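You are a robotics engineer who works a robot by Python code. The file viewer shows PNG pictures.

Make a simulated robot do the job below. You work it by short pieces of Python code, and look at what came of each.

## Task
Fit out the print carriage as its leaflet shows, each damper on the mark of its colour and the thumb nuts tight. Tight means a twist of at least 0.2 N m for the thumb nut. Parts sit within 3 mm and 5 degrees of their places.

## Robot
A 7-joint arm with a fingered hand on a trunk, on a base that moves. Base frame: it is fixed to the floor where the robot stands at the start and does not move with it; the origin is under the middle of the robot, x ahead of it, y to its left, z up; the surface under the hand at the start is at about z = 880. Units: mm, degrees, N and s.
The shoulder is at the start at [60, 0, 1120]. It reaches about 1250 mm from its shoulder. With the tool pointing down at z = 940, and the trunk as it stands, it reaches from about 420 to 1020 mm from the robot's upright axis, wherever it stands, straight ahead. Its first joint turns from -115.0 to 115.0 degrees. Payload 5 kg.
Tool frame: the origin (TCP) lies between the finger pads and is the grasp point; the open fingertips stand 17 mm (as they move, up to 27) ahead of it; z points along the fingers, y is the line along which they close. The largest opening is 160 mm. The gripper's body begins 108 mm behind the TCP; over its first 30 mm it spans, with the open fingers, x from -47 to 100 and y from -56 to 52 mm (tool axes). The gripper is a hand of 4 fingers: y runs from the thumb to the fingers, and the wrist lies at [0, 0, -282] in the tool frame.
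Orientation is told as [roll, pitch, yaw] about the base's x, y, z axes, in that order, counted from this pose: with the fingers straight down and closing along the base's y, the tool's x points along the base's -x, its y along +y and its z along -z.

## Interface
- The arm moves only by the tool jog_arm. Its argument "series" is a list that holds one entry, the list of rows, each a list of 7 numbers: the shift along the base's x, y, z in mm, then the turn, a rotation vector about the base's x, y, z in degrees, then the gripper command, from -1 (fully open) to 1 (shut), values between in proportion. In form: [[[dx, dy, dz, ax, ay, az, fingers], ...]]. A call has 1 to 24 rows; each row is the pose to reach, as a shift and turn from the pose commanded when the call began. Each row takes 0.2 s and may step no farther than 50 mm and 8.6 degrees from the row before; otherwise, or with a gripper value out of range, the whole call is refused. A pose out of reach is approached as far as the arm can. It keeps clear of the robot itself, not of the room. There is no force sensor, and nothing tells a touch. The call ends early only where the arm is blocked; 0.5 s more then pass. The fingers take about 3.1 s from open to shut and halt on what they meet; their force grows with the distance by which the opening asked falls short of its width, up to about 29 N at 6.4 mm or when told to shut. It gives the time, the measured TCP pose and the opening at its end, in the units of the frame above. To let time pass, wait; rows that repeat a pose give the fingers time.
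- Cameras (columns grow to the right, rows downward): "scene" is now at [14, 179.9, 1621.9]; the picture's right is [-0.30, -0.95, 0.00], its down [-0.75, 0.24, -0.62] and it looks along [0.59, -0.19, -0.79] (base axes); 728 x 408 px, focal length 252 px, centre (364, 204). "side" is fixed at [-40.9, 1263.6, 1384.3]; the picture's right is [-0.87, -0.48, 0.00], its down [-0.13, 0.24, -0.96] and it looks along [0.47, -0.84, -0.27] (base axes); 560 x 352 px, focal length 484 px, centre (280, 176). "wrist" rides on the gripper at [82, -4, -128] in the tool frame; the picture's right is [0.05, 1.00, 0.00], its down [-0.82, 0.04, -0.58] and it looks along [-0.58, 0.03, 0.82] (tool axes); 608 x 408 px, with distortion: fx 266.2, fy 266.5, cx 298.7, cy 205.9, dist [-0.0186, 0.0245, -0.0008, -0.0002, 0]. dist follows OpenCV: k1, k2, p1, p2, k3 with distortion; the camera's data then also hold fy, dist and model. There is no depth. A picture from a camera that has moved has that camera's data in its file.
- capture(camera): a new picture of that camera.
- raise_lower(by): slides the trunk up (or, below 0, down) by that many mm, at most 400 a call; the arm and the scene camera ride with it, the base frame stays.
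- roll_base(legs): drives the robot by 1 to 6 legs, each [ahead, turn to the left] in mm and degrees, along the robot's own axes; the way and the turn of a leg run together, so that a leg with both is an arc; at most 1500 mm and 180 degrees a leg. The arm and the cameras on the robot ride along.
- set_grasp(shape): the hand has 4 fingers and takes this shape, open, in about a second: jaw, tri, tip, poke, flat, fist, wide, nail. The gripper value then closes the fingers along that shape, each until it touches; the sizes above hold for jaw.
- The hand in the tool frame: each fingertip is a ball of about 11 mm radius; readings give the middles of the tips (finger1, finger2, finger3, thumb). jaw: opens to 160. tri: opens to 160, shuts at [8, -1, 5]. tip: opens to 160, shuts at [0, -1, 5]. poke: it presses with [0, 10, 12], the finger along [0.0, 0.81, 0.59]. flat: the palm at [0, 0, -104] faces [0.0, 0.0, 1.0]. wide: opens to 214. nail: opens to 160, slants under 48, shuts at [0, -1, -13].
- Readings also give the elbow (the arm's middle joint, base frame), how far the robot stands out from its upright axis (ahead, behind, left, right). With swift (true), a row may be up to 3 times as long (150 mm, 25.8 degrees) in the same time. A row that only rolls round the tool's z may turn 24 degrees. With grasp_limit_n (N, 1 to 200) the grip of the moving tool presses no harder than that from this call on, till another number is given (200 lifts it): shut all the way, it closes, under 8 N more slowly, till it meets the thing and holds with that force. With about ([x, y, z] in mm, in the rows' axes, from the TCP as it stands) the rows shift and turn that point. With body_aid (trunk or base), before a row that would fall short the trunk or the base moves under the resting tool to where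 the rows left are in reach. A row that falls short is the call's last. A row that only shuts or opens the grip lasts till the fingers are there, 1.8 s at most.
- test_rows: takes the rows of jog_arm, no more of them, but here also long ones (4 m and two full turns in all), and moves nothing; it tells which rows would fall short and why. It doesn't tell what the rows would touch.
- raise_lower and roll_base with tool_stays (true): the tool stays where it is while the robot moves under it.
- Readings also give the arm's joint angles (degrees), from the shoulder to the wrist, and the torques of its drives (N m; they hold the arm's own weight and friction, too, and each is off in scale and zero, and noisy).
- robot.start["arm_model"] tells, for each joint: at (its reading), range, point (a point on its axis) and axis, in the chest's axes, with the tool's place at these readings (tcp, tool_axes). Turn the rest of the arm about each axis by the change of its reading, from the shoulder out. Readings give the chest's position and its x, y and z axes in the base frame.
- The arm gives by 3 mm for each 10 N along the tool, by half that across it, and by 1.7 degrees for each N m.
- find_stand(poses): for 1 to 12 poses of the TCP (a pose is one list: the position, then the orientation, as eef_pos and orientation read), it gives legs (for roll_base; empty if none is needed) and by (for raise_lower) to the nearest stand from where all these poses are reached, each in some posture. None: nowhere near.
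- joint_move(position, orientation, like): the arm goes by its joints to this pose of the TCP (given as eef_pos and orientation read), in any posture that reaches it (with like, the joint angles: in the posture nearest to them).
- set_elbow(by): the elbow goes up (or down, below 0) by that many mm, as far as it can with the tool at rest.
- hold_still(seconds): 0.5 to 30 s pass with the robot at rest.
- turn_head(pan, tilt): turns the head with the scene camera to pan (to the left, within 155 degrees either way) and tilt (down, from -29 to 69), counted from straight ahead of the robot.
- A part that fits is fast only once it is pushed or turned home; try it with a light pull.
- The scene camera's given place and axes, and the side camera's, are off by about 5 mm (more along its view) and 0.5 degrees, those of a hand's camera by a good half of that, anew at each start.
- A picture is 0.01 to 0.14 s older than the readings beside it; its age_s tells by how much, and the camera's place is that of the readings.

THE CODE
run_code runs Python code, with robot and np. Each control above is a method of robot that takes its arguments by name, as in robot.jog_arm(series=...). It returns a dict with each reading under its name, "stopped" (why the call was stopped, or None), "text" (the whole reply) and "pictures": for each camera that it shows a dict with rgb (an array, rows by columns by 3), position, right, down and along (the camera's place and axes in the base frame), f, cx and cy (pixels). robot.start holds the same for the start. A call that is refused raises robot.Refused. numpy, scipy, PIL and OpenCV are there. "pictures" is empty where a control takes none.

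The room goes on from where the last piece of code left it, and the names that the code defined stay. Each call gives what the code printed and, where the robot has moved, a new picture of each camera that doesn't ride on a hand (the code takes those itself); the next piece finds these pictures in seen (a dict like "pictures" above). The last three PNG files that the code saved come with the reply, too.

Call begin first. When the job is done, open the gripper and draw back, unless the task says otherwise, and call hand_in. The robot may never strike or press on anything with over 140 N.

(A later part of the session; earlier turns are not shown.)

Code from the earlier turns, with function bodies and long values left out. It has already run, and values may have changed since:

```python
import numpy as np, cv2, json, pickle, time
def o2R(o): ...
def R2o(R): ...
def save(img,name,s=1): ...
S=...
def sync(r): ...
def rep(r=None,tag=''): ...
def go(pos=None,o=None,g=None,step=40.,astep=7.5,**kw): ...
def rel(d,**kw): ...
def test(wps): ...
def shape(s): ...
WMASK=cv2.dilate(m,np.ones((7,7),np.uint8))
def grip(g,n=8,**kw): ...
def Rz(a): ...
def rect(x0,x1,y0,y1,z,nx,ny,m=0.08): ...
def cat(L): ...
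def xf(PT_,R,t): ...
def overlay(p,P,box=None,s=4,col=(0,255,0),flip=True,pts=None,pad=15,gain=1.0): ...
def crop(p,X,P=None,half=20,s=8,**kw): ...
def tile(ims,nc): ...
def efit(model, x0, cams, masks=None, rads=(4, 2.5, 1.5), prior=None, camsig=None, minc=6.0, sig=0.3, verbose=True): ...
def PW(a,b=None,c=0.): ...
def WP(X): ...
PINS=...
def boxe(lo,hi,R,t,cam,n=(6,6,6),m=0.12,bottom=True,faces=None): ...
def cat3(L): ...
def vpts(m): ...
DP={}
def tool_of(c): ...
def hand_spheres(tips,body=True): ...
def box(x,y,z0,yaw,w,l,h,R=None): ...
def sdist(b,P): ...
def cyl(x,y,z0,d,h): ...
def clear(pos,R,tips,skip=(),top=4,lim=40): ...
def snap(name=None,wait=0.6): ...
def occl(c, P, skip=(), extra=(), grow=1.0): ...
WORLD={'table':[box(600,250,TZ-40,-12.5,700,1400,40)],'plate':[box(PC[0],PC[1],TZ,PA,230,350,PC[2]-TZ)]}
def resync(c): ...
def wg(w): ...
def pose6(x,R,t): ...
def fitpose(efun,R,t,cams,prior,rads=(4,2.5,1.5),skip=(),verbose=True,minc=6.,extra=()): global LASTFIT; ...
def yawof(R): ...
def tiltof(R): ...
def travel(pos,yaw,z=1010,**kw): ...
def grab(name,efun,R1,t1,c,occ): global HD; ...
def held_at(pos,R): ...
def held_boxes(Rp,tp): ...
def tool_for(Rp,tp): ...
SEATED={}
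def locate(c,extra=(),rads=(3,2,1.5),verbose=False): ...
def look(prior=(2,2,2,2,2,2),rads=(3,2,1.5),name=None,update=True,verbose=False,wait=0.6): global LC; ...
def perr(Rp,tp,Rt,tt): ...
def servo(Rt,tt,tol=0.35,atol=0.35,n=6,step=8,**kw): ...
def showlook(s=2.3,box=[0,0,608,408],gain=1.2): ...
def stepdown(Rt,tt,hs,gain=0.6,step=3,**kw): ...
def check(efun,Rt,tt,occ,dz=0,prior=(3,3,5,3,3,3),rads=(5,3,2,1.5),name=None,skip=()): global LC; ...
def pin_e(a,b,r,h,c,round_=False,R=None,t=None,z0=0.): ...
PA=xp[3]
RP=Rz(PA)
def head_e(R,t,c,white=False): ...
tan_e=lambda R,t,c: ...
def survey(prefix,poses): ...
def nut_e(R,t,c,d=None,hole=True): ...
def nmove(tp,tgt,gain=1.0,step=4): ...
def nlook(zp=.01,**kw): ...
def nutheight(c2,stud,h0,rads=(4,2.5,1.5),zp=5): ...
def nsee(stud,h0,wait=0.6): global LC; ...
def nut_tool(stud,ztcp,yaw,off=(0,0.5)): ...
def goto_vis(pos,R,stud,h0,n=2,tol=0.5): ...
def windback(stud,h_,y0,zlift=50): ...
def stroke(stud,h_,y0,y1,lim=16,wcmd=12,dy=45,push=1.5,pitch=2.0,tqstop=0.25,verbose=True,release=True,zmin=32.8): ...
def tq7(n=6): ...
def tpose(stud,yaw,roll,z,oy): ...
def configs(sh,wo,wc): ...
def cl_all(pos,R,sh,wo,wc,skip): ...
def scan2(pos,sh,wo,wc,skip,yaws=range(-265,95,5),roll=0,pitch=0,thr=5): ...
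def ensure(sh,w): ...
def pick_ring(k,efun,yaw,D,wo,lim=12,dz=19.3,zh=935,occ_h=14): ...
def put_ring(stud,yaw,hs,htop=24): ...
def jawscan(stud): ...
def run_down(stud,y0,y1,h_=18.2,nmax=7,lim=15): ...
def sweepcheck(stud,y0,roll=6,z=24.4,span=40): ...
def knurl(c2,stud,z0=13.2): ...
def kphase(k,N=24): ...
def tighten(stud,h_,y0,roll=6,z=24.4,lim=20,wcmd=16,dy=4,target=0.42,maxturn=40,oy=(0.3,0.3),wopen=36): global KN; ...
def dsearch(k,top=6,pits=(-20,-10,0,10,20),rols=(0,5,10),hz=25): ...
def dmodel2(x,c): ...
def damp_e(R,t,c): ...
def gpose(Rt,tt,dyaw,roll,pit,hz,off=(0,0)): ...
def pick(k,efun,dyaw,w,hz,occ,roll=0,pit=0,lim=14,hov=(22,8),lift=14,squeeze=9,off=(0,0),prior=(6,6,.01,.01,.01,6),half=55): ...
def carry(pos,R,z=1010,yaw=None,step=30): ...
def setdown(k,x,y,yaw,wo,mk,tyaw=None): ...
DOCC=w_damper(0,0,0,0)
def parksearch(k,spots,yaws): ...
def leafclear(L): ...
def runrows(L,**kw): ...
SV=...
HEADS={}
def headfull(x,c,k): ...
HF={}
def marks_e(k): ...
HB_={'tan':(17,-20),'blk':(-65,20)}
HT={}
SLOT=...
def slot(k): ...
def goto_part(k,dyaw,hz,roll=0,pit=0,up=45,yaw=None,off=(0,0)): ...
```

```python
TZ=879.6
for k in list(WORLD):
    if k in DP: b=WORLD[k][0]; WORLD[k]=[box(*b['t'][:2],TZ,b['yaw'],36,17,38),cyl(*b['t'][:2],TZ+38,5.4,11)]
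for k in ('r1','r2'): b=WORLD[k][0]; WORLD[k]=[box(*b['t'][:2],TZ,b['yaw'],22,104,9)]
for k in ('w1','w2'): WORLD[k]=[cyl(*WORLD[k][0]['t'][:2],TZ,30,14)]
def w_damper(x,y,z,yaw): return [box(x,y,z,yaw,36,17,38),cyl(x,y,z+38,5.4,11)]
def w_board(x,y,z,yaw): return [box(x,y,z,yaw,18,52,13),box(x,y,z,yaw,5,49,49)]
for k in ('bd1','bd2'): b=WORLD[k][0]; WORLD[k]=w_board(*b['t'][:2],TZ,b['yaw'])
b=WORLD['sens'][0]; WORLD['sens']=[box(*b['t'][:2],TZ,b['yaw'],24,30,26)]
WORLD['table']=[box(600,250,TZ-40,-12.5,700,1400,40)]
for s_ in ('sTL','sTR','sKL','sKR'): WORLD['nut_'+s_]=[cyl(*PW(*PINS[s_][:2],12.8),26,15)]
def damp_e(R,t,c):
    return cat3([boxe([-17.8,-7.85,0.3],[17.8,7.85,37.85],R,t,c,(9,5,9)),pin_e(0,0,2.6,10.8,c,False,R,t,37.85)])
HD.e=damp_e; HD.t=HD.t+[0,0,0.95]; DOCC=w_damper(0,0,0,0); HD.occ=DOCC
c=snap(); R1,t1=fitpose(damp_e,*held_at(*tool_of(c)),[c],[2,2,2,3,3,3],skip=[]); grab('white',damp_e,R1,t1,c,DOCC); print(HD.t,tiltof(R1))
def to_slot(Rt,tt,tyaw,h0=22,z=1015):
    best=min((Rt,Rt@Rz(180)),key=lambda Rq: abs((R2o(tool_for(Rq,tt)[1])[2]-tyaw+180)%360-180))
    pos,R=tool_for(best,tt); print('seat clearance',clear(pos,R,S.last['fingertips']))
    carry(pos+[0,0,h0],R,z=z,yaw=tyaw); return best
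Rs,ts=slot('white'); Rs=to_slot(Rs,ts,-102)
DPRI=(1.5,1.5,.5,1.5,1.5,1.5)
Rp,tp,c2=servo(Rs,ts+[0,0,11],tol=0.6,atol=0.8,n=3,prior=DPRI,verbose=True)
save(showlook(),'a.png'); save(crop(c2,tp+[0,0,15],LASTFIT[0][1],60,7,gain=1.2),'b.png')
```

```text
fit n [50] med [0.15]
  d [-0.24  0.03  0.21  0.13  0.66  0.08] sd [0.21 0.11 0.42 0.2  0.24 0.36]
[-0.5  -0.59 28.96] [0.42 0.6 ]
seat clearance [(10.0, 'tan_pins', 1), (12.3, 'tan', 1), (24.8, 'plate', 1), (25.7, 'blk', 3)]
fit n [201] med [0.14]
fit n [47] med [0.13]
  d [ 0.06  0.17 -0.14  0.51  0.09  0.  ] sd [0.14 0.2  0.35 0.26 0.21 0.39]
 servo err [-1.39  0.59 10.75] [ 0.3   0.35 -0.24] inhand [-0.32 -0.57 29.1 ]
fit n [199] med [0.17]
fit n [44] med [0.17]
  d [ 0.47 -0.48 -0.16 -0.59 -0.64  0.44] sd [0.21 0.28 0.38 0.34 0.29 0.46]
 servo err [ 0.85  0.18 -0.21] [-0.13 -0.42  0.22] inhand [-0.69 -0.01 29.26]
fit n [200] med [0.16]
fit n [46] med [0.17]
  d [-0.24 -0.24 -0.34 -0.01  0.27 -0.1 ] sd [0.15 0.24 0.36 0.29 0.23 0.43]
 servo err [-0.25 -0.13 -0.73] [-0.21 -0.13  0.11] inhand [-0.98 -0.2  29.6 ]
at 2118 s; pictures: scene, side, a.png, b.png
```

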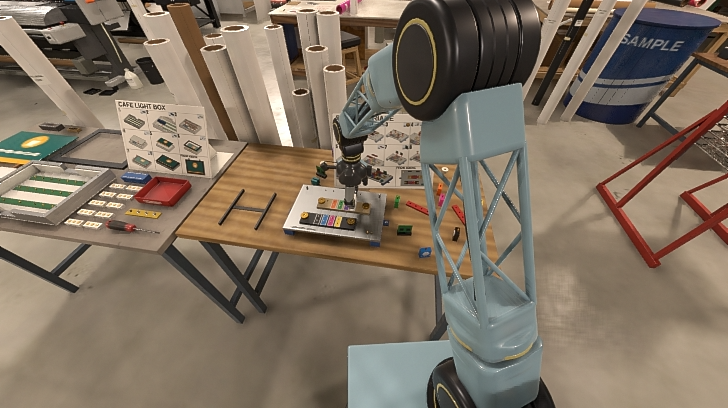

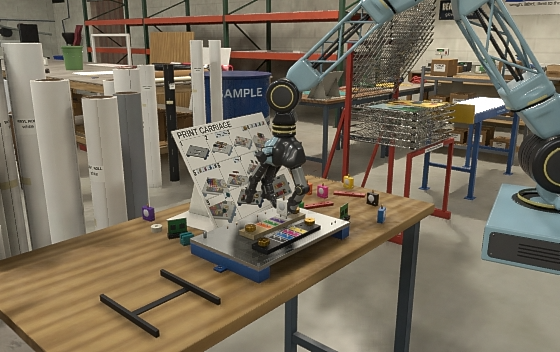

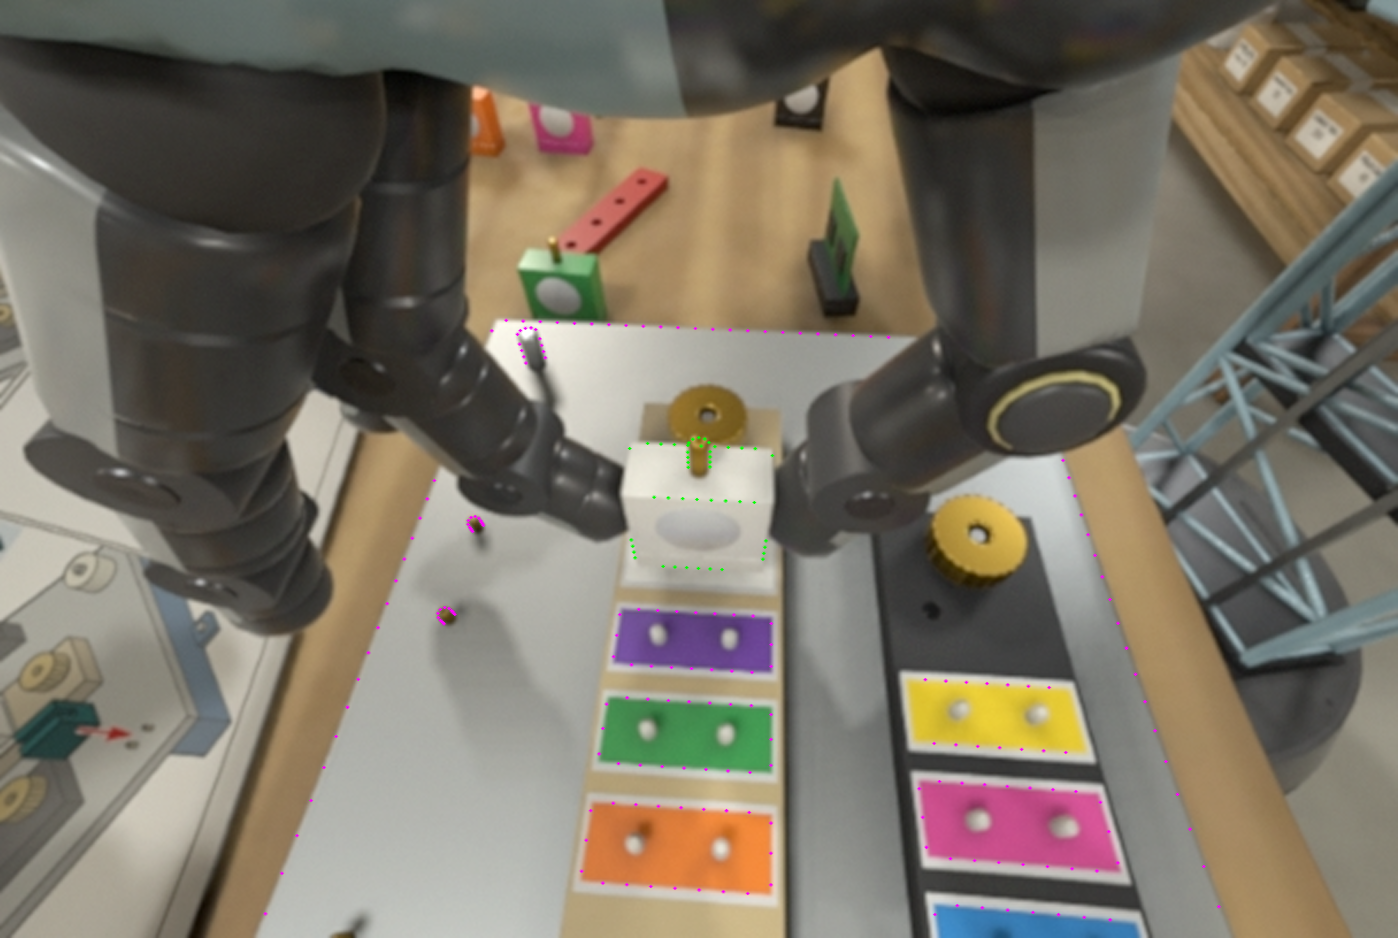

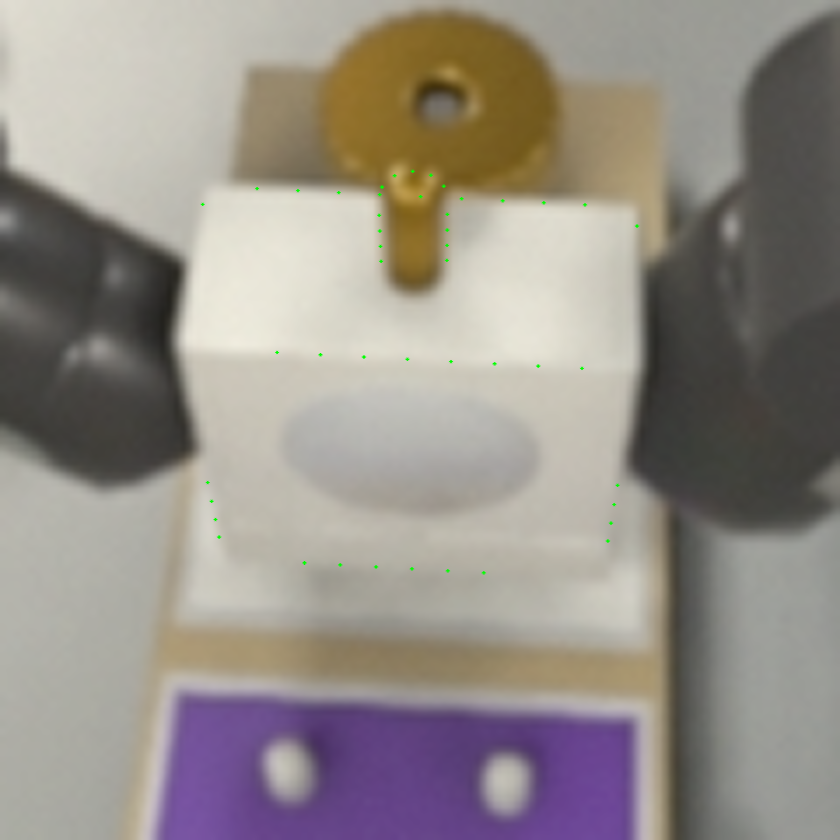

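```python
h19=r'''
PALM=np.zeros((408,608),np.uint8); PALM[350:]=1
def handhid(c,P,grow=1.5):
    pos,R=tool_of(c); Sx=hand_spheres(c['tips'],False); C=Sx[:,:3]@R.T+pos-c['position']; v=P-c['position']; d=np.linalg.norm(v,axis=1); u=v/d[:,None]
    al=u@C.T; per2=(C*C).sum(1)[None]-al*al; r=Sx[:,3][None]
    front=al-np.sqrt(np.maximum(r*r-per2,0))
    return ((per2<(r+grow)**2)&(front<d[:,None]+2.0)).any(1)
def fitpose(efun,R,t,cams,prior,rads=(4,2.5,1.5),skip=(),verbose=True,minc=6.,extra=()):
    H_={}
    for c in cams:
        P=efun(R,t,c)[0]; h=np.zeros(len(P),bool) if c['mask'] is WMASK else handhid(c,P)
        if skip is not None: h|=occl(c,P,skip=tuple(skip)+('table','plate'),extra=extra)
        H_[id(c['rgb'])]=h
    def model(x,c):
        m=efun(*pose6(x,R,t),c); return m[0],m[1],m[2]&~H_[id(c['rgb'])]
    x,_,sd,E=efit(model,np.zeros(6),cams,[WMASK if c['mask'] is WMASK else PALM for c in cams],rads=rads,prior=prior,verbose=verbose,minc=minc)
    R2,t2=pose6(x,R,t)
    if verbose: print('  d',x,'sd',sd)
    global LASTFIT; LASTFIT=[(c,model(x,c)[0][e[2]]) for c,e in zip(cams,E)]
    return R2,t2
def damp_e(R,t,c):
    return cat3([boxe([-17.8,-7.85,0.3],[17.8,7.85,37.85],R,t,c,(9,6,9)),pin_e(0,0,2.4,10.8,c,False,R,t,37.85)])
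'''
open('h19.py','w').write(h19); exec(h19); HD.e=damp_e
Rp,tp,c2=look(prior=DPRI,verbose=True); print(perr(Rp,tp,Rs,ts),HD.t)
save(crop(c2,tp+[0,0,15],LASTFIT[0][1],60,5,gain=1.2),'b.png')
DPRI2=(1,1,.15,1,1,1)
Rp,tp,c2=stepdown(Rs,ts,[9,8,6,4,2,0.5],prior=DPRI2)
save(crop(c2,tp+[0,0,15],LASTFIT[0][1],60,5,gain=1.2),'c.png')
```

```text
fit n [199] med [0.17]
fit n [60] med [0.16]
  d [ 0.01 -0.05 -0.05 -0.04 -0.01  0.11] sd [0.14 0.21 0.25 0.3  0.23 0.39]
(array([-0.23, -0.18, 10.16]), array([-0.25, -0.14,  0.22])) [-1.03 -0.18 29.65]
 h 9 err [-0.15  0.07  8.93] [-0.14 -0.15  0.2 ] slip 0.09 0.11 tool-cmd [-0.86  1.49 -0.7 ] tq [-34.08 -13.24  -0.29]
 h 8 err [-0.15  0.09  8.95] [-0.12 -0.13  0.23] slip 0.02 0.04 tool-cmd [-0.94  1.55  0.24] tq [-33.66 -13.43  -0.3 ]
 h 6 err [ 0.   -0.1   5.56] [-0.38  1.52  0.28] slip 0.19 1.72 tool-cmd [-1.12  1.4  -0.14] tq [-34.39 -13.29  -0.23]
 HALT
at 2122 s; pictures: scene, side, b.png, c.png
```

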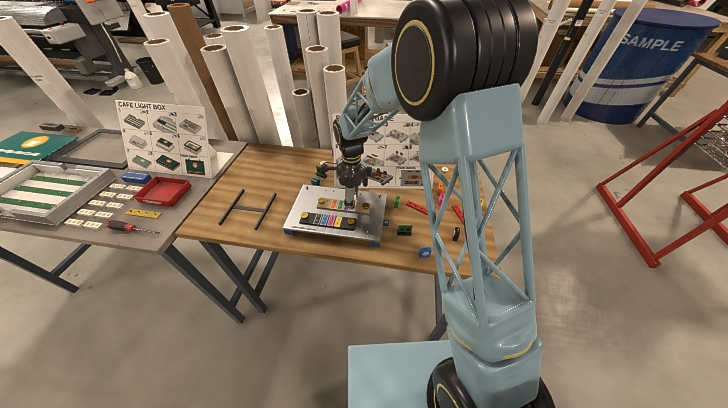

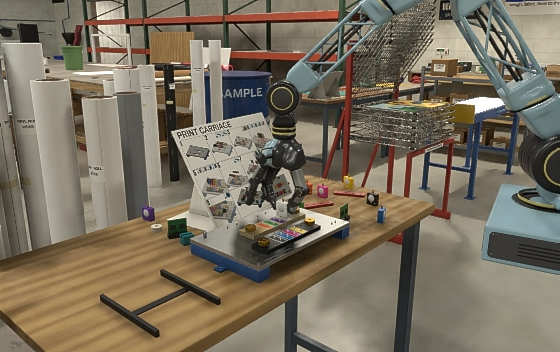

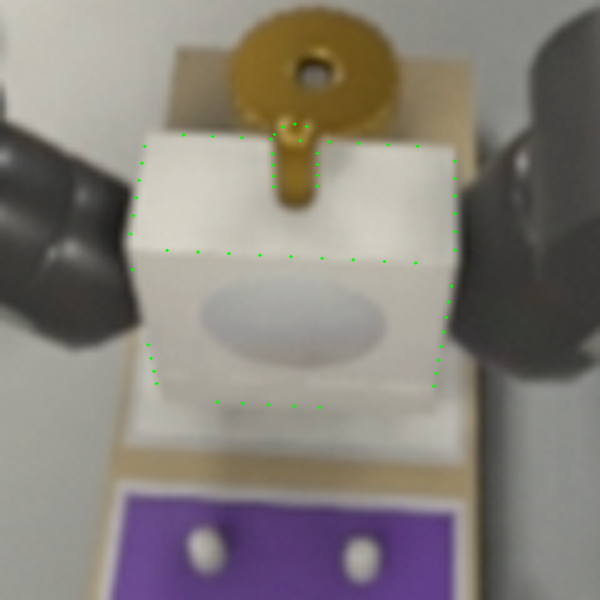

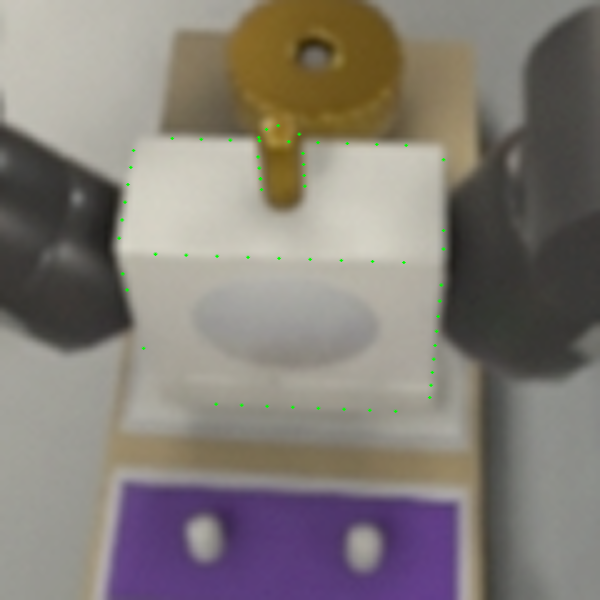

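```python
print(S.last['fingertips'],S.last['gripper_width'])
Rp,tp,c2=stepdown(Rs,ts,[4.5,3.5,2,0.5],prior=DPRI2); print(S.last['fingertips'],S.last['gripper_width'])
save(crop(c2,tp+[0,0,15],LASTFIT[0][1],60,5,gain=1.2),'c.png')
```

```text
[[29.1, 94.6, 4.3], [-0.1, 26.1, 6.9], [-30.8, 94.9, 5.4], [-0.3, -28.1, 4.8]] 30.5
 h 4.5 err [-0.08 -0.08  4.25] [-0.54  1.8   0.24] slip 0.17 0.30 tool-cmd [-1.06  1.47 -0.34] tq [-34.22 -13.63  -0.35]
 h 3.5 err [ 0.39 -0.15  3.87] [-0.67  1.68  0.23] slip 0.17 0.18 tool-cmd [-0.52  1.34  0.02] tq [-34.16 -13.55  -0.5 ]
 h 2 err [0.41 0.77 1.48] [0.62 1.49 0.36] slip 0.91 1.34 tool-cmd [-0.32  1.23 -0.51] tq [-34.44 -13.5   -0.45]
 h 0.5 err [-0.42  0.28  0.25] [1.5  1.54 0.2 ] slip 0.46 0.92 tool-cmd [-0.96  0.89 -0.77] tq [-33.83 -13.43  -0.31]
[[29.1, 94.6, 4.3], [0.1, 25.8, 5.8], [-30.8, 94.9, 5.4], [-0.3, -28.1, 4.8]] 30.6
at 2126 s; pictures: scene, side, c.png
```

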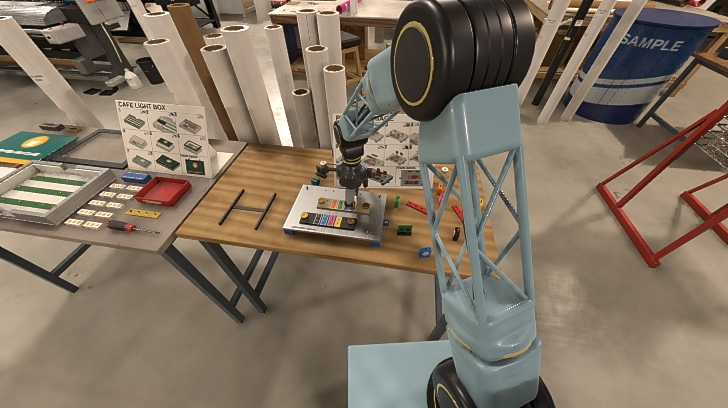

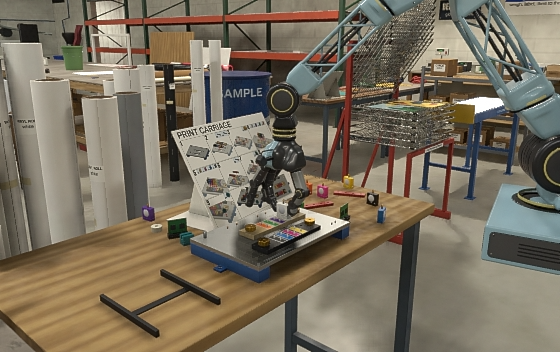

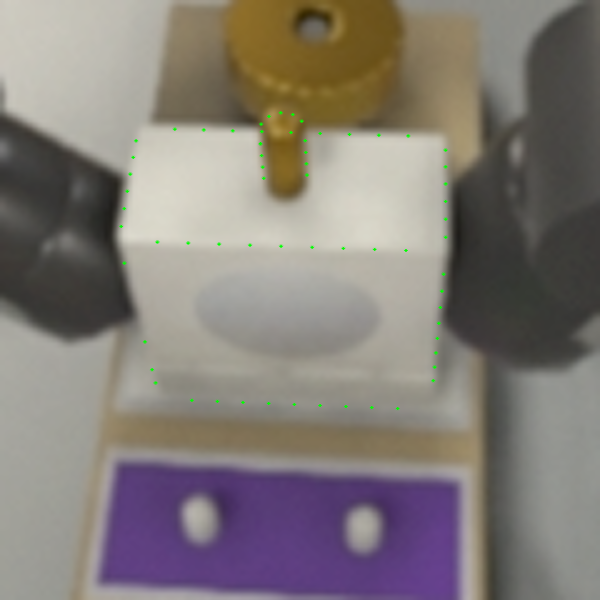

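```python
def status(tag,Rs,ts,prior=(1,1,1.5,1.5,1.5,1)):
    c=snap(); c2=locate(c,extra=held_boxes(Rs,ts)); global LC; LC=c2
    Rp,tp=fitpose(HD.e,Rs,ts,[c2],prior,rads=(3,2,1.5),skip=(),verbose=False); pos,R=tool_of(c2)
    print(tag,'part',*perr(Rp,tp,Rs,ts),'tool h %.2f'%((pos-ts)[2]),'lag',pos-S.pos,'tq',c2['tq'][[1,3]],S.last['gripper_width']); return Rp,tp
status('0',Rs,ts)
for d in (-2,-2,-2,-2): rel([0,0,d],step=2); status('push',Rs,ts)
for d in (4,3,1.5,1): rel([0,0,d],step=2); status('back',Rs,ts)
save(crop(LC,ts+[0,0,15],LASTFIT[0][1],60,5,gain=1.2),'c.png')
```

```text
0 part [-0.42  0.53  0.42] [ 1.78  1.48 -0.22] tool h 29.94 lag [-0.97  0.89 -0.8 ] tq [-34.24 -13.45] 30.6
push part [-0.14 -0.11 -0.64] [ 0.08  0.5  -0.27] tool h 28.80 lag [-0.68  1.39  0.06] tq [-32.52 -12.31] 31.4
push part [-0.04 -0.04 -0.37] [-0.18 -0.06  0.1 ] tool h 28.60 lag [-0.65  1.43  1.86] tq [-31.06 -12.13] 31.3
push part [-0.06  0.01 -0.24] [ 0.05 -0.01  0.15] tool h 28.39 lag [-0.56  1.44  3.66] tq [-28.78 -10.54] 31.6
push part [-0.15 -0.11 -0.39] [-0.02  0.2   0.03] tool h 28.11 lag [-0.44  1.31  5.37] tq [-27.07  -9.55] 32.4
back part [-0.06 -0.2  -0.43] [-0.2   0.07  0.14] tool h 28.48 lag [-0.4   1.38  1.74] tq [-30.77 -11.65] 32.4
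back part [-0.13 -0.02 -0.31] [ 0.    0.2  -0.11] tool h 29.00 lag [-0.37  1.36 -0.74] tq [-35.01 -13.64] 32.1
back part [-0.07 -0.04 -0.32] [-0.1   0.06  0.07] tool h 29.26 lag [-0.32  1.18 -1.98] tq [-36.89 -14.7 ] 31.9
back part [0.63 1.07 1.46] [ 0.85 -0.15  0.24] tool h 32.06 lag [-0.13  0.25 -0.18] tq [-33.32 -13.01] 31.8
at 2135 s; pictures: scene, side, c.png
```

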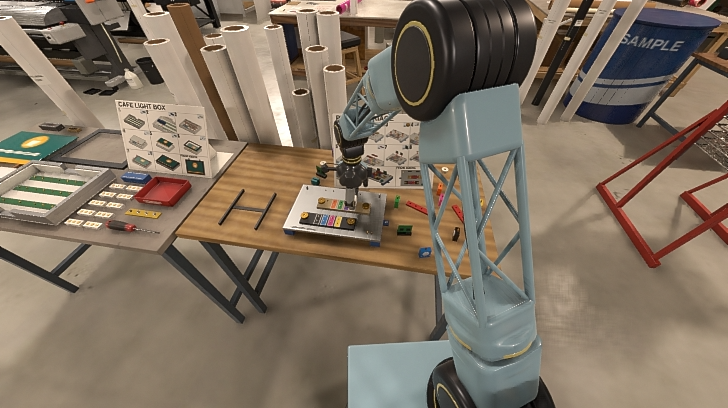

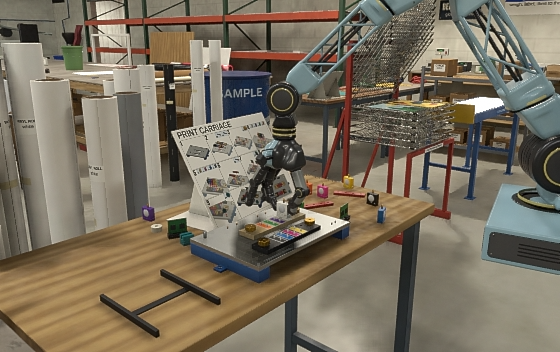

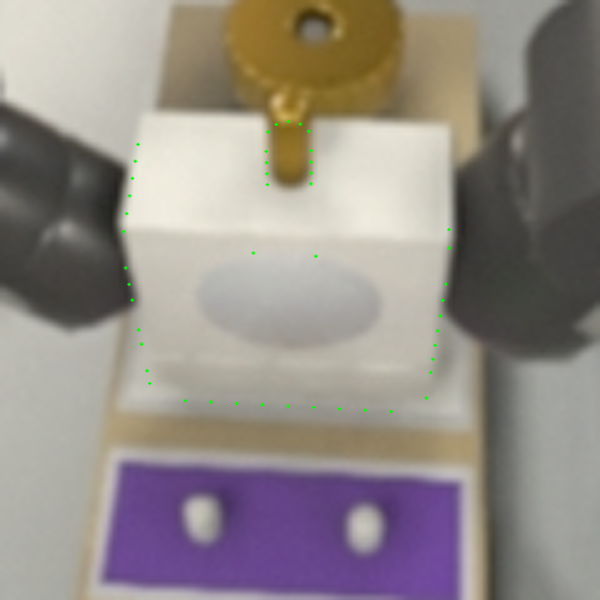

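```python
Rp,tp=status('now',Rs,ts+[0,0,0],prior=(1,1,3,1.5,1.5,1)); print(S.pos,tool_of(LC)[0],ts,HD.t)
save(crop(LC,ts+[0,0,20],LASTFIT[0][1],70,6,gain=1.3),'a.png')
resync(LC)
for d in (2,2,2,1.5):
    rel([0,0,-d],step=2); Rp,tp=status('down',Rs,ts)
save(crop(LC,ts+[0,0,20],LASTFIT[0][1],70,6,gain=1.3),'b.png')
```

```text
now part [0.52 1.16 1.73] [ 0.58 -0.18  0.21] tool h 32.06 lag [-0.23  0.36 -0.18] tq [-33.64 -13.04] 31.8
[525.34 210.61 964.06] [525.11 210.97 963.89] [524.54 211.58 931.82] [ 0.25 -0.3  29.72]
down part [ 0.02 -0.14  0.56] [0.92 0.56 0.05] tool h 29.78 lag [ 0.03  0.25 -0.28] tq [-34.43 -13.44] 31.8
down part [ 0.19 -0.29 -0.76] [ 0.26  0.24 -0.12] tool h 28.32 lag [0.15 0.44 0.26] tq [-32.91 -11.61] 31.8
down part [ 0.31 -0.41 -0.7 ] [-0.16 -0.02 -0.07] tool h 27.92 lag [0.18 0.59 1.86] tq [-29.61 -10.9 ] 32.1
down part [ 0.19 -0.32 -0.38] [ 0.08  0.11 -0.06] tool h 27.93 lag [0.12 0.41 3.36] tq [-27.81  -9.83] 32.3
at 2140 s; pictures: scene, side, a.png, b.png
```

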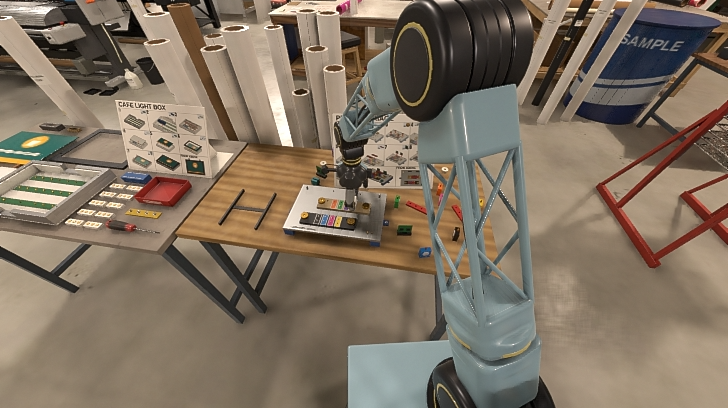

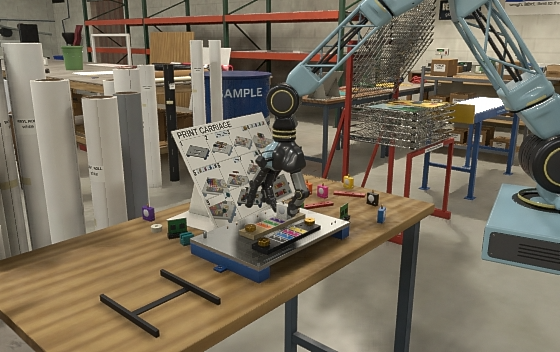

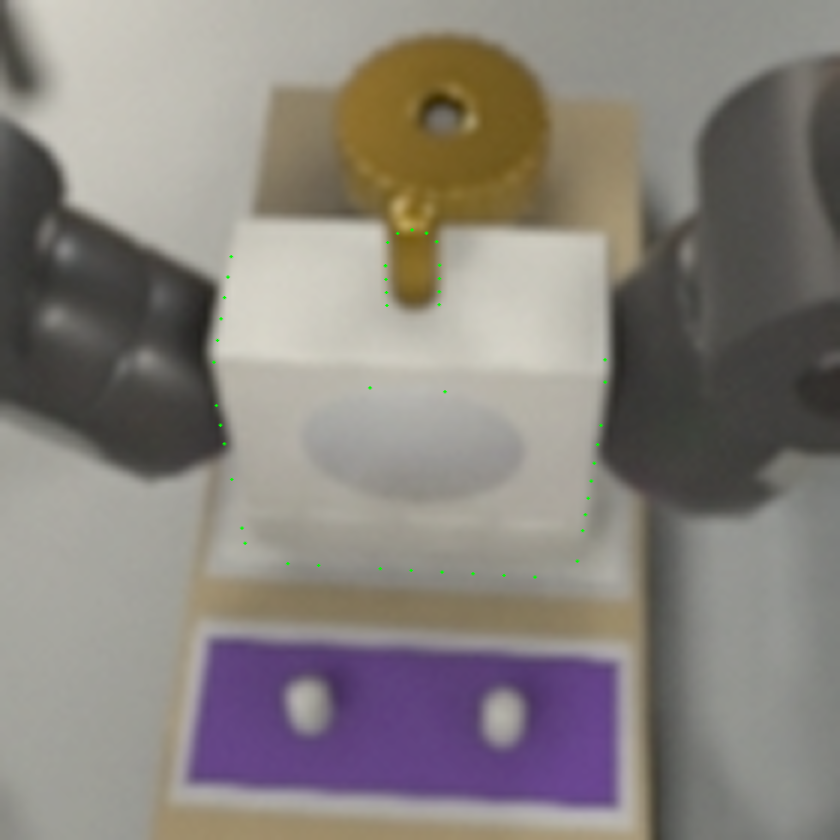

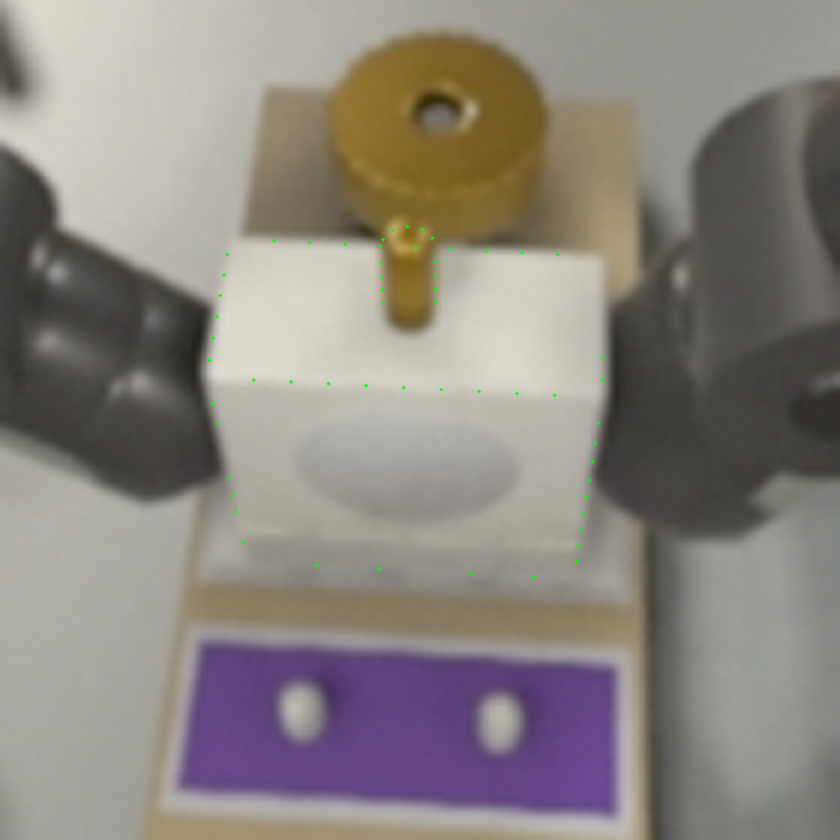

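```python
rel([0,0,-2.5],step=2); Rp,tp=status('down',Rs,ts)
lag=tool_of(LC)[0]-S.pos
rel([0,0,lag[2]-1.2],step=2); Rp,tp=status('neutral',Rs,ts)
grip(wg(48),4); Rp,tp=status('open',Rs,ts)
rel([0,0,42],step=7)
Rp,tp=check(damp_e,Rs,ts,HD.occ,prior=(1,1,2,1.5,1.5,1.5),rads=(3,2,1.5))
WORLD['white']=w_damper(*ts,yawof(Rs))
save(showlook(),'a.png'); rep()
```

```text
down part [ 0.23 -0.56 -0.72] [-0.19  0.03  0.14] tool h 27.48 lag [-0.11  0.61  5.42] tq [-25.89  -7.63] 32.6
neutral part [ 0.15 -0.45 -0.52] [-0.05  0.02  0.02] tool h 28.00 lag [-0.16  0.54  1.71] tq [-30.58 -10.27] 32.6
open part [-0.23 -0.23 -0.45] [ 0.21 -0.07  0.24] tool h 25.95 lag [-0.55  0.75 -0.33] tq [-34.31 -12.98] 51.1
check [-0.46  0.01  0.05] [ 0.16  0.35 -0.01]
 t 2147.4 pos [526.6, 212.1, 999.2] ori [0.0, 0.4, -101.9] w 51.1 stop None q [-18.1, 26.3, 1.5, 104.2, -0.4, 49.3, 31.5]
at 2147 s; pictures: scene, side, a.png
```

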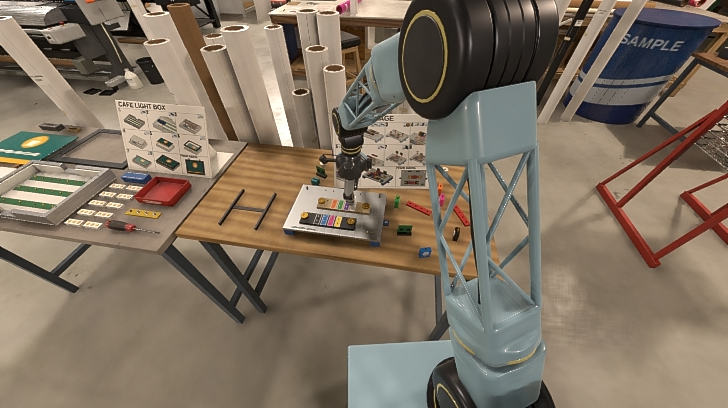

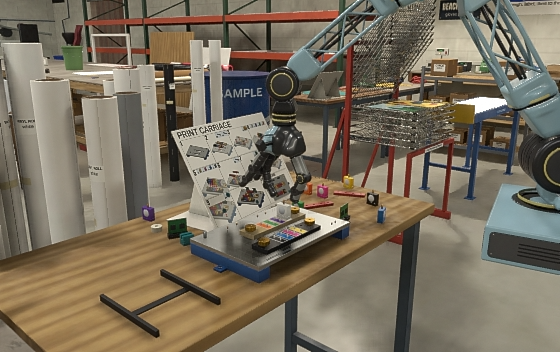

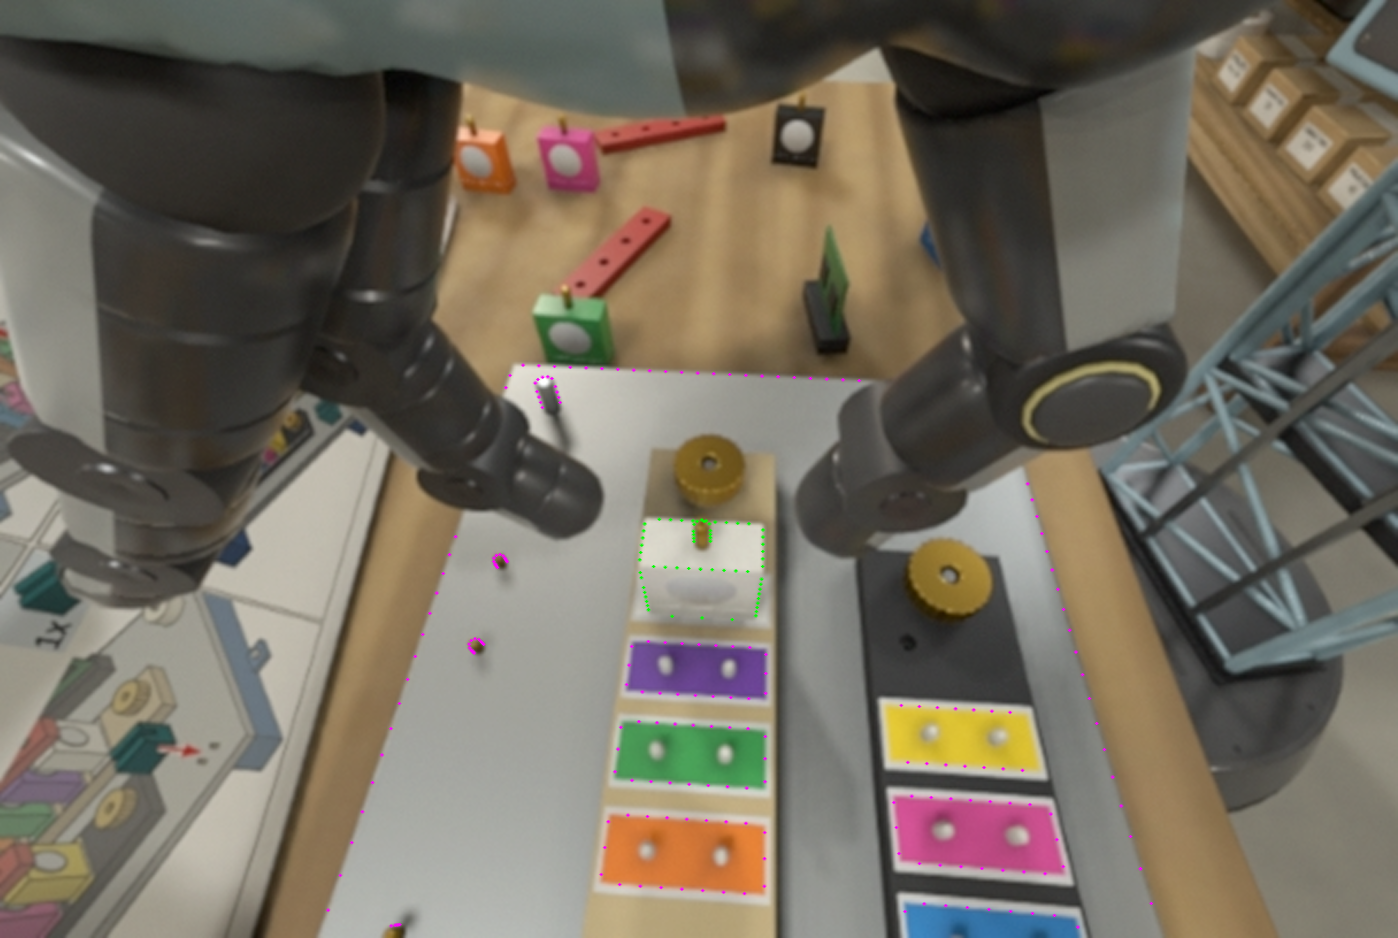

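```python
print(S.last['text']); print(robot.start['arm_model']); print(WORLD['leaflet']); print(WORLD['table'])
for q in dsearch('purple',top=12): print(q)
```

```text
t: 2147.4
eef_pos: [526.6, 212.1, 999.2]
orientation: [0.0, 0.4, -101.9]
gripper_width: 51.1
shape: tip
fingertips: [[29.8, 118.8, -9.9], [0.4, 35.4, 6.4], [-29.9, 124.6, -15.4], [0.5, -37.1, 3.4]]
joint angles: [-18.1, 26.3, 1.5, 104.2, -0.4, 49.3, 31.5]
joint torques: [-1.66, -33.06, -0.39, -14.1, 0.38, -0.36, -0.35]
elbow: [168.2, 78.0, 1549.9]
trunk travel left (down, up): [-475.0, 515.0]
robot x, y, heading: [-138.3, -0.1, 0.2]
stands out: [803.0, 310.0, 350.0, 350.0]
chest position: [-138.1, 1.3, 1120.1]
chest axes: [[1.0, -0.0013, -0.0001], [0.0013, 1.0, -0.0002], [0.0001, 0.0002, 1.0]]
head pan, tilt: [-3.0, 46.9]
{'at': [20.39, 11.05, 20.3, 100.7, -4.05, 68.98, -88.98], 'range': [[-112.0, 112.0], [-18.0, 155.0], [-147.0, 147.0], [2.0, 147.0], [-164.0, 164.0], [-115.0, 115.0], [-172.0, 172.0]], 'point': [[59.9, 0.0, -99.9], [59.9, -0.1, 0.1], [86.8, -10.1, 147.1], [192.0, -33.2, 482.3], [345.2, -33.5, 469.6], [637.6, -28.2, 357.2], [637.6, -28.2, 287.2]], 'axis': [[0.0001, 0.0, -1.0], [0.3484, 0.9373, 0.0001], [0.1795, -0.0668, 0.9815], [0.0076, 0.9978, 0.0665], [0.9333, 0.0168, -0.3588], [-0.0178, 0.9998, 0.0005], [0.0, 0.0005, -1.0]], 'slides': [False, False, False, False, False, False, False], 'tcp': [637.6, -28.1, 75.4], 'tool_axes': [[-1.0, -0.0001, 0.0], [-0.0001, 1.0, 0.0005], [0.0, 0.0005, -1.0]]}
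[{'t': array([658.6,  87.6, 882. ]), 'R': array([[ 0.84,  0.11,  0.53],
       [-0.09,  0.99, -0.06],
       [-0.54,  0.  ,  0.84]]), 'lo': array([  -3., -212.,    0.]), 'hi': array([  6., 212., 310.])}, {'t': array([753.05,  77.41, 879.7 ]), 'R': array([[ 0.99,  0.11,  0.  ],
       [-0.11,  0.99, -0.  ],
       [-0.  ,  0.  ,  1.  ]]), 'lo': array([ -95., -210.,    0.]), 'hi': array([ 95., 210.,   3.]), 'yaw': np.float64(-6.159163029143085)}]
[{'t': array([600. , 250. , 839.6]), 'R': array([[ 0.98,  0.22,  0.  ],
       [-0.22,  0.98, -0.  ],
       [-0.  ,  0.  ,  1.  ]]), 'lo': array([-350., -700.,    0.]), 'hi': array([350., 700.,  40.]), 'yaw': -12.5}]
((25.9, 'leaflet', 3), -97, 36, 0, 0)
((16.1, 'leaflet', 5), -7, 16, 0, 0)
((15.5, 'leaflet', 2), -187, 16, 0, 0)
((22.2, 'leaflet', 2), -187, 16, 0, 5)
((26.0, 'leaflet', 3), -97, 36, -10, 0)
((25.5, 'leaflet', 4), -97, 36, 10, 0)
((28.9, 'leaflet', 5), -7, 16, 10, 0)
((19.9, 'leaflet', 2), -187, 16, -10, 0)
((15.0, 'w2', 2), 83, 36, 0, 10)
((29.3, 'leaflet', 2), -187, 16, 0, 10)
((24.2, 'leaflet', 3), -97, 36, -10, 5)
((25.2, 'leaflet', 5), -7, 16, 10, 5)
at 2147 s; pictures: none, as the robot has not moved
```

```python
src='''
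def armclear(r=None):
    r=r or S.last; R=o2R(r['orientation']); W=np.array(r['eef_pos'])+R@[0,0,-282]; E=np.array(r['elbow'])
    P=W+(E-W)*np.linspace(0,1,40)[:,None]; b=WORLD['leaflet'][0]
    return round(float((sdist(b,P)-62).min()),1)
def armpred(pos,R,ch):
    W=np.array(pos)+R@[0,0,-282]; Sh=np.array(ch,float)+[60,0,0]; d=W-Sh; L=np.linalg.norm(d); u=d/L; l1,l2=501,463
    a=(l1*l1-l2*l2+L*L)/(2*L); h=np.sqrt(max(0,l1*l1-a*a)); n=np.array([0,0,1.])-u*u[2]; n/=np.linalg.norm(n); E=Sh+u*a+n*h
    P=W+(E-W)*np.linspace(0,1,40)[:,None]; return round(L),round(float((sdist(WORLD['leaflet'][0],P)-62).min()),1)
'''
open('h20.py','w').write(src); exec(src)
b=WORLD['purple'][0]
for pit in (0,-10,-15):
    pos,R=gpose(b['R'],b['t'],-90,0,pit,24)
    print(pit,[armpred(pos,R,[0,0,1120+dz]) for dz in (0,100,200)],cl_all(pos,R,'tip',48,33,('purple','table')))
go([526,212,1030]); go([520,400,1030]); rep()
r=robot.roll_base(legs=[[138,0]],tool_stays=True); sync(r); rep(); print(r['robot x, y, heading'],r['stopped'])
r=robot.raise_lower(by=100,tool_stays=True); sync(r); rep(); print(r['elbow'],r['chest position'],armclear())
go([520,300,1030],[0,0,-102]); c=snap(); c2=locate(c,rads=(6,4,2.5,1.5),verbose=True); print(tool_of(c2)[0]-tool_of(c)[0])
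save(overlay(c2,c2['used'],[0,0,608,408],2),'a.png')
```

```text
0 [(913, 2.7), (910, 9.6), (919, 13.5)] (24.9, 'leaflet', 3)
-10 [(935, 4.5), (934, 13.4), (942, 18.3)] (25.0, 'leaflet', 3)
-15 [(947, 8.7), (946, 17.6), (955, 20.9)] (25.0, 'leaflet', 3)
 t 2149.5 pos [520.0, 400.4, 1029.4] ori [0.0, 0.0, -102.0] w 51.2 stop None q [-31.5, 32.6, 3.2, 89.3, -1.9, 58.1, 47.1]
 t 2152.8 pos [519.2, 398.2, 1028.4] ori [0.1, 0.4, -102.0] w 51.2 stop None q [-37.2, 21.6, 4.5, 107.6, -1.9, 50.5, 54.4]
[-2.1, -1.0, 0.0] None
 t 2154.9 pos [518.7, 398.7, 1026.5] ori [0.1, 0.4, -102.0] w 51.2 stop None q [-37.6, 29.0, 4.1, 111.1, -2.7, 39.6, 55.1]
[277.9, 168.9, 1632.1] [-3.1, -0.6, 1218.4] 318.8
fit n [253] med [0.13]
[ 0.83 -0.13 -0.17]
at 2157 s; pictures: scene, side, a.png
```

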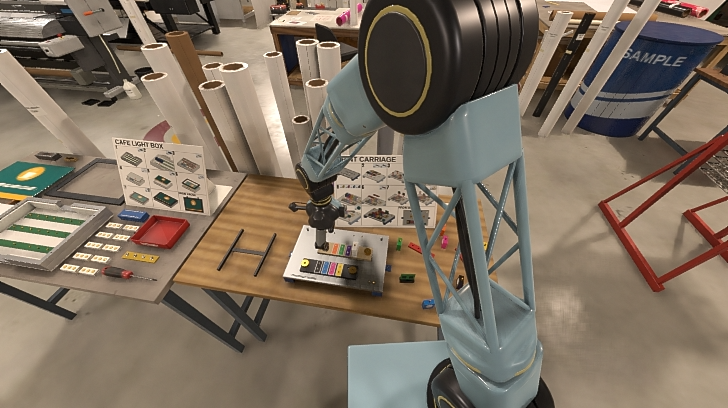

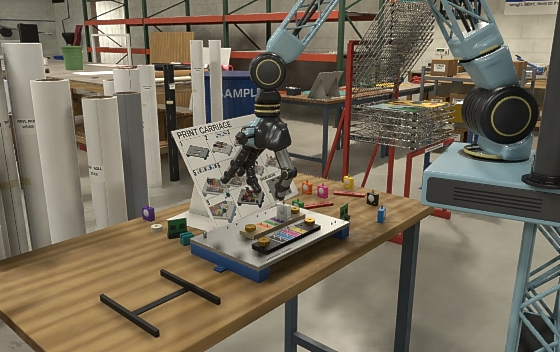

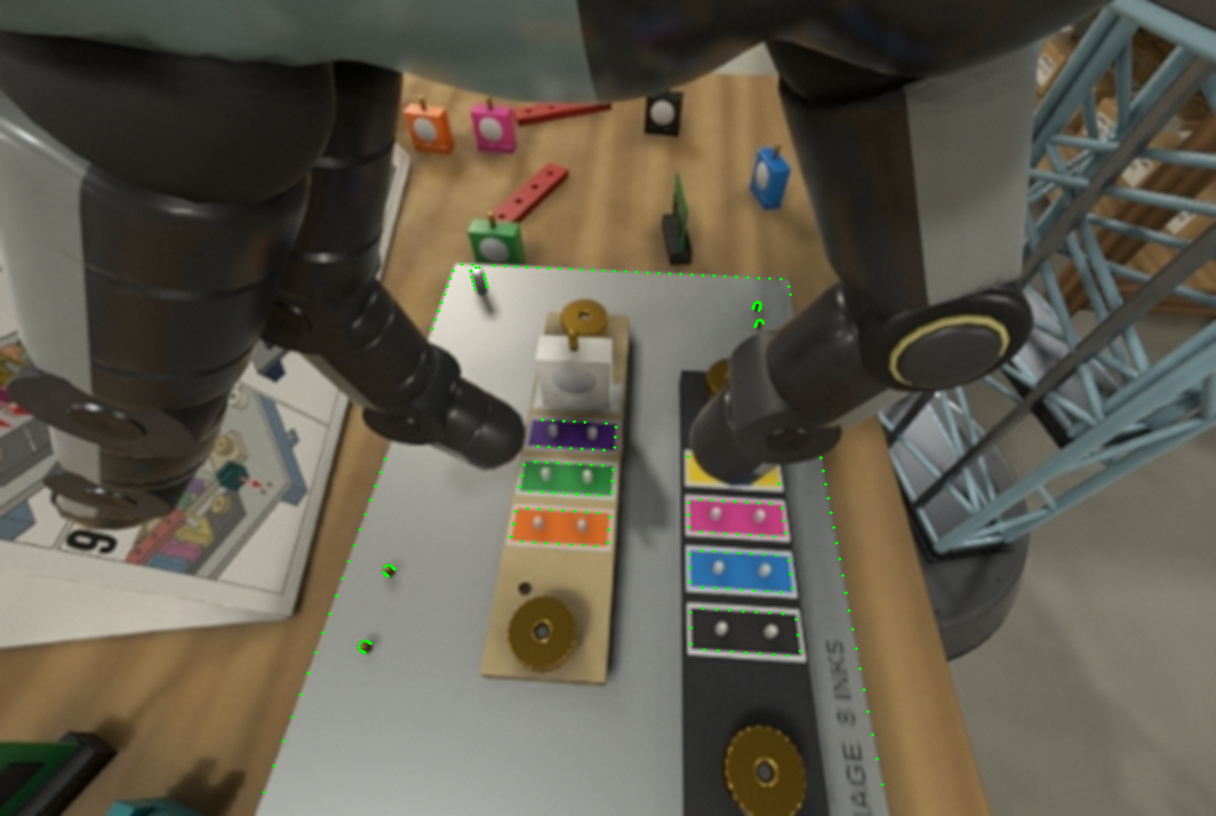

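```python
b=WORLD['purple'][0]; pos,R=gpose(b['R'],b['t'],-90,0,-12,24)
print(test([([560,430,1030],S.R),([880,430,1020],R),(pos+[0,70,70],R),(pos+[0,0,60],R),(pos,R)]))
go([560,430,1030]); go([850,430,1020],R,step=30); rep(); print(S.last['elbow'],armclear())
go(pos+[0,70,70],R,step=20); rep(); print(S.last['elbow'],armclear())
c=snap(); save(c['rgb'][::-1,::-1],'a.png',2)
```

```text
would fall short: row 3 (row 3: the arm is stretched; short by 64.0 mm and 0.0 degrees; another posture of the arm reaches the last pose; with body_aid the robot looks for a place from which the rows are in reach)
fingertips at the last pose, as now bent (base frame): [[1042.0, 314.0, 913.0], [955.0, 292.0, 904.0], [1040.0, 257.0, 931.0], [883.0, 302.0, 906.0]]
 t 2161.1 pos [850.6, 428.5, 1022.3] ori [-0.3, -12.2, -97.1] w 51.2 stop None q [-31.6, 68.2, -0.7, 35.3, -8.7, 84.3, 39.8]
[466.4, 248.6, 1365.6] 176.7
 t 2163.0 pos [910.1, 375.2, 984.5] ori [-0.2, -12.2, -97.1] w 51.2 stop None q [-27.0, 84.2, -1.0, 8.7, -8.9, 94.0, 33.8]
[504.1, 223.5, 1237.0] 87.5
at 2164 s; pictures: scene, side, a.png
```

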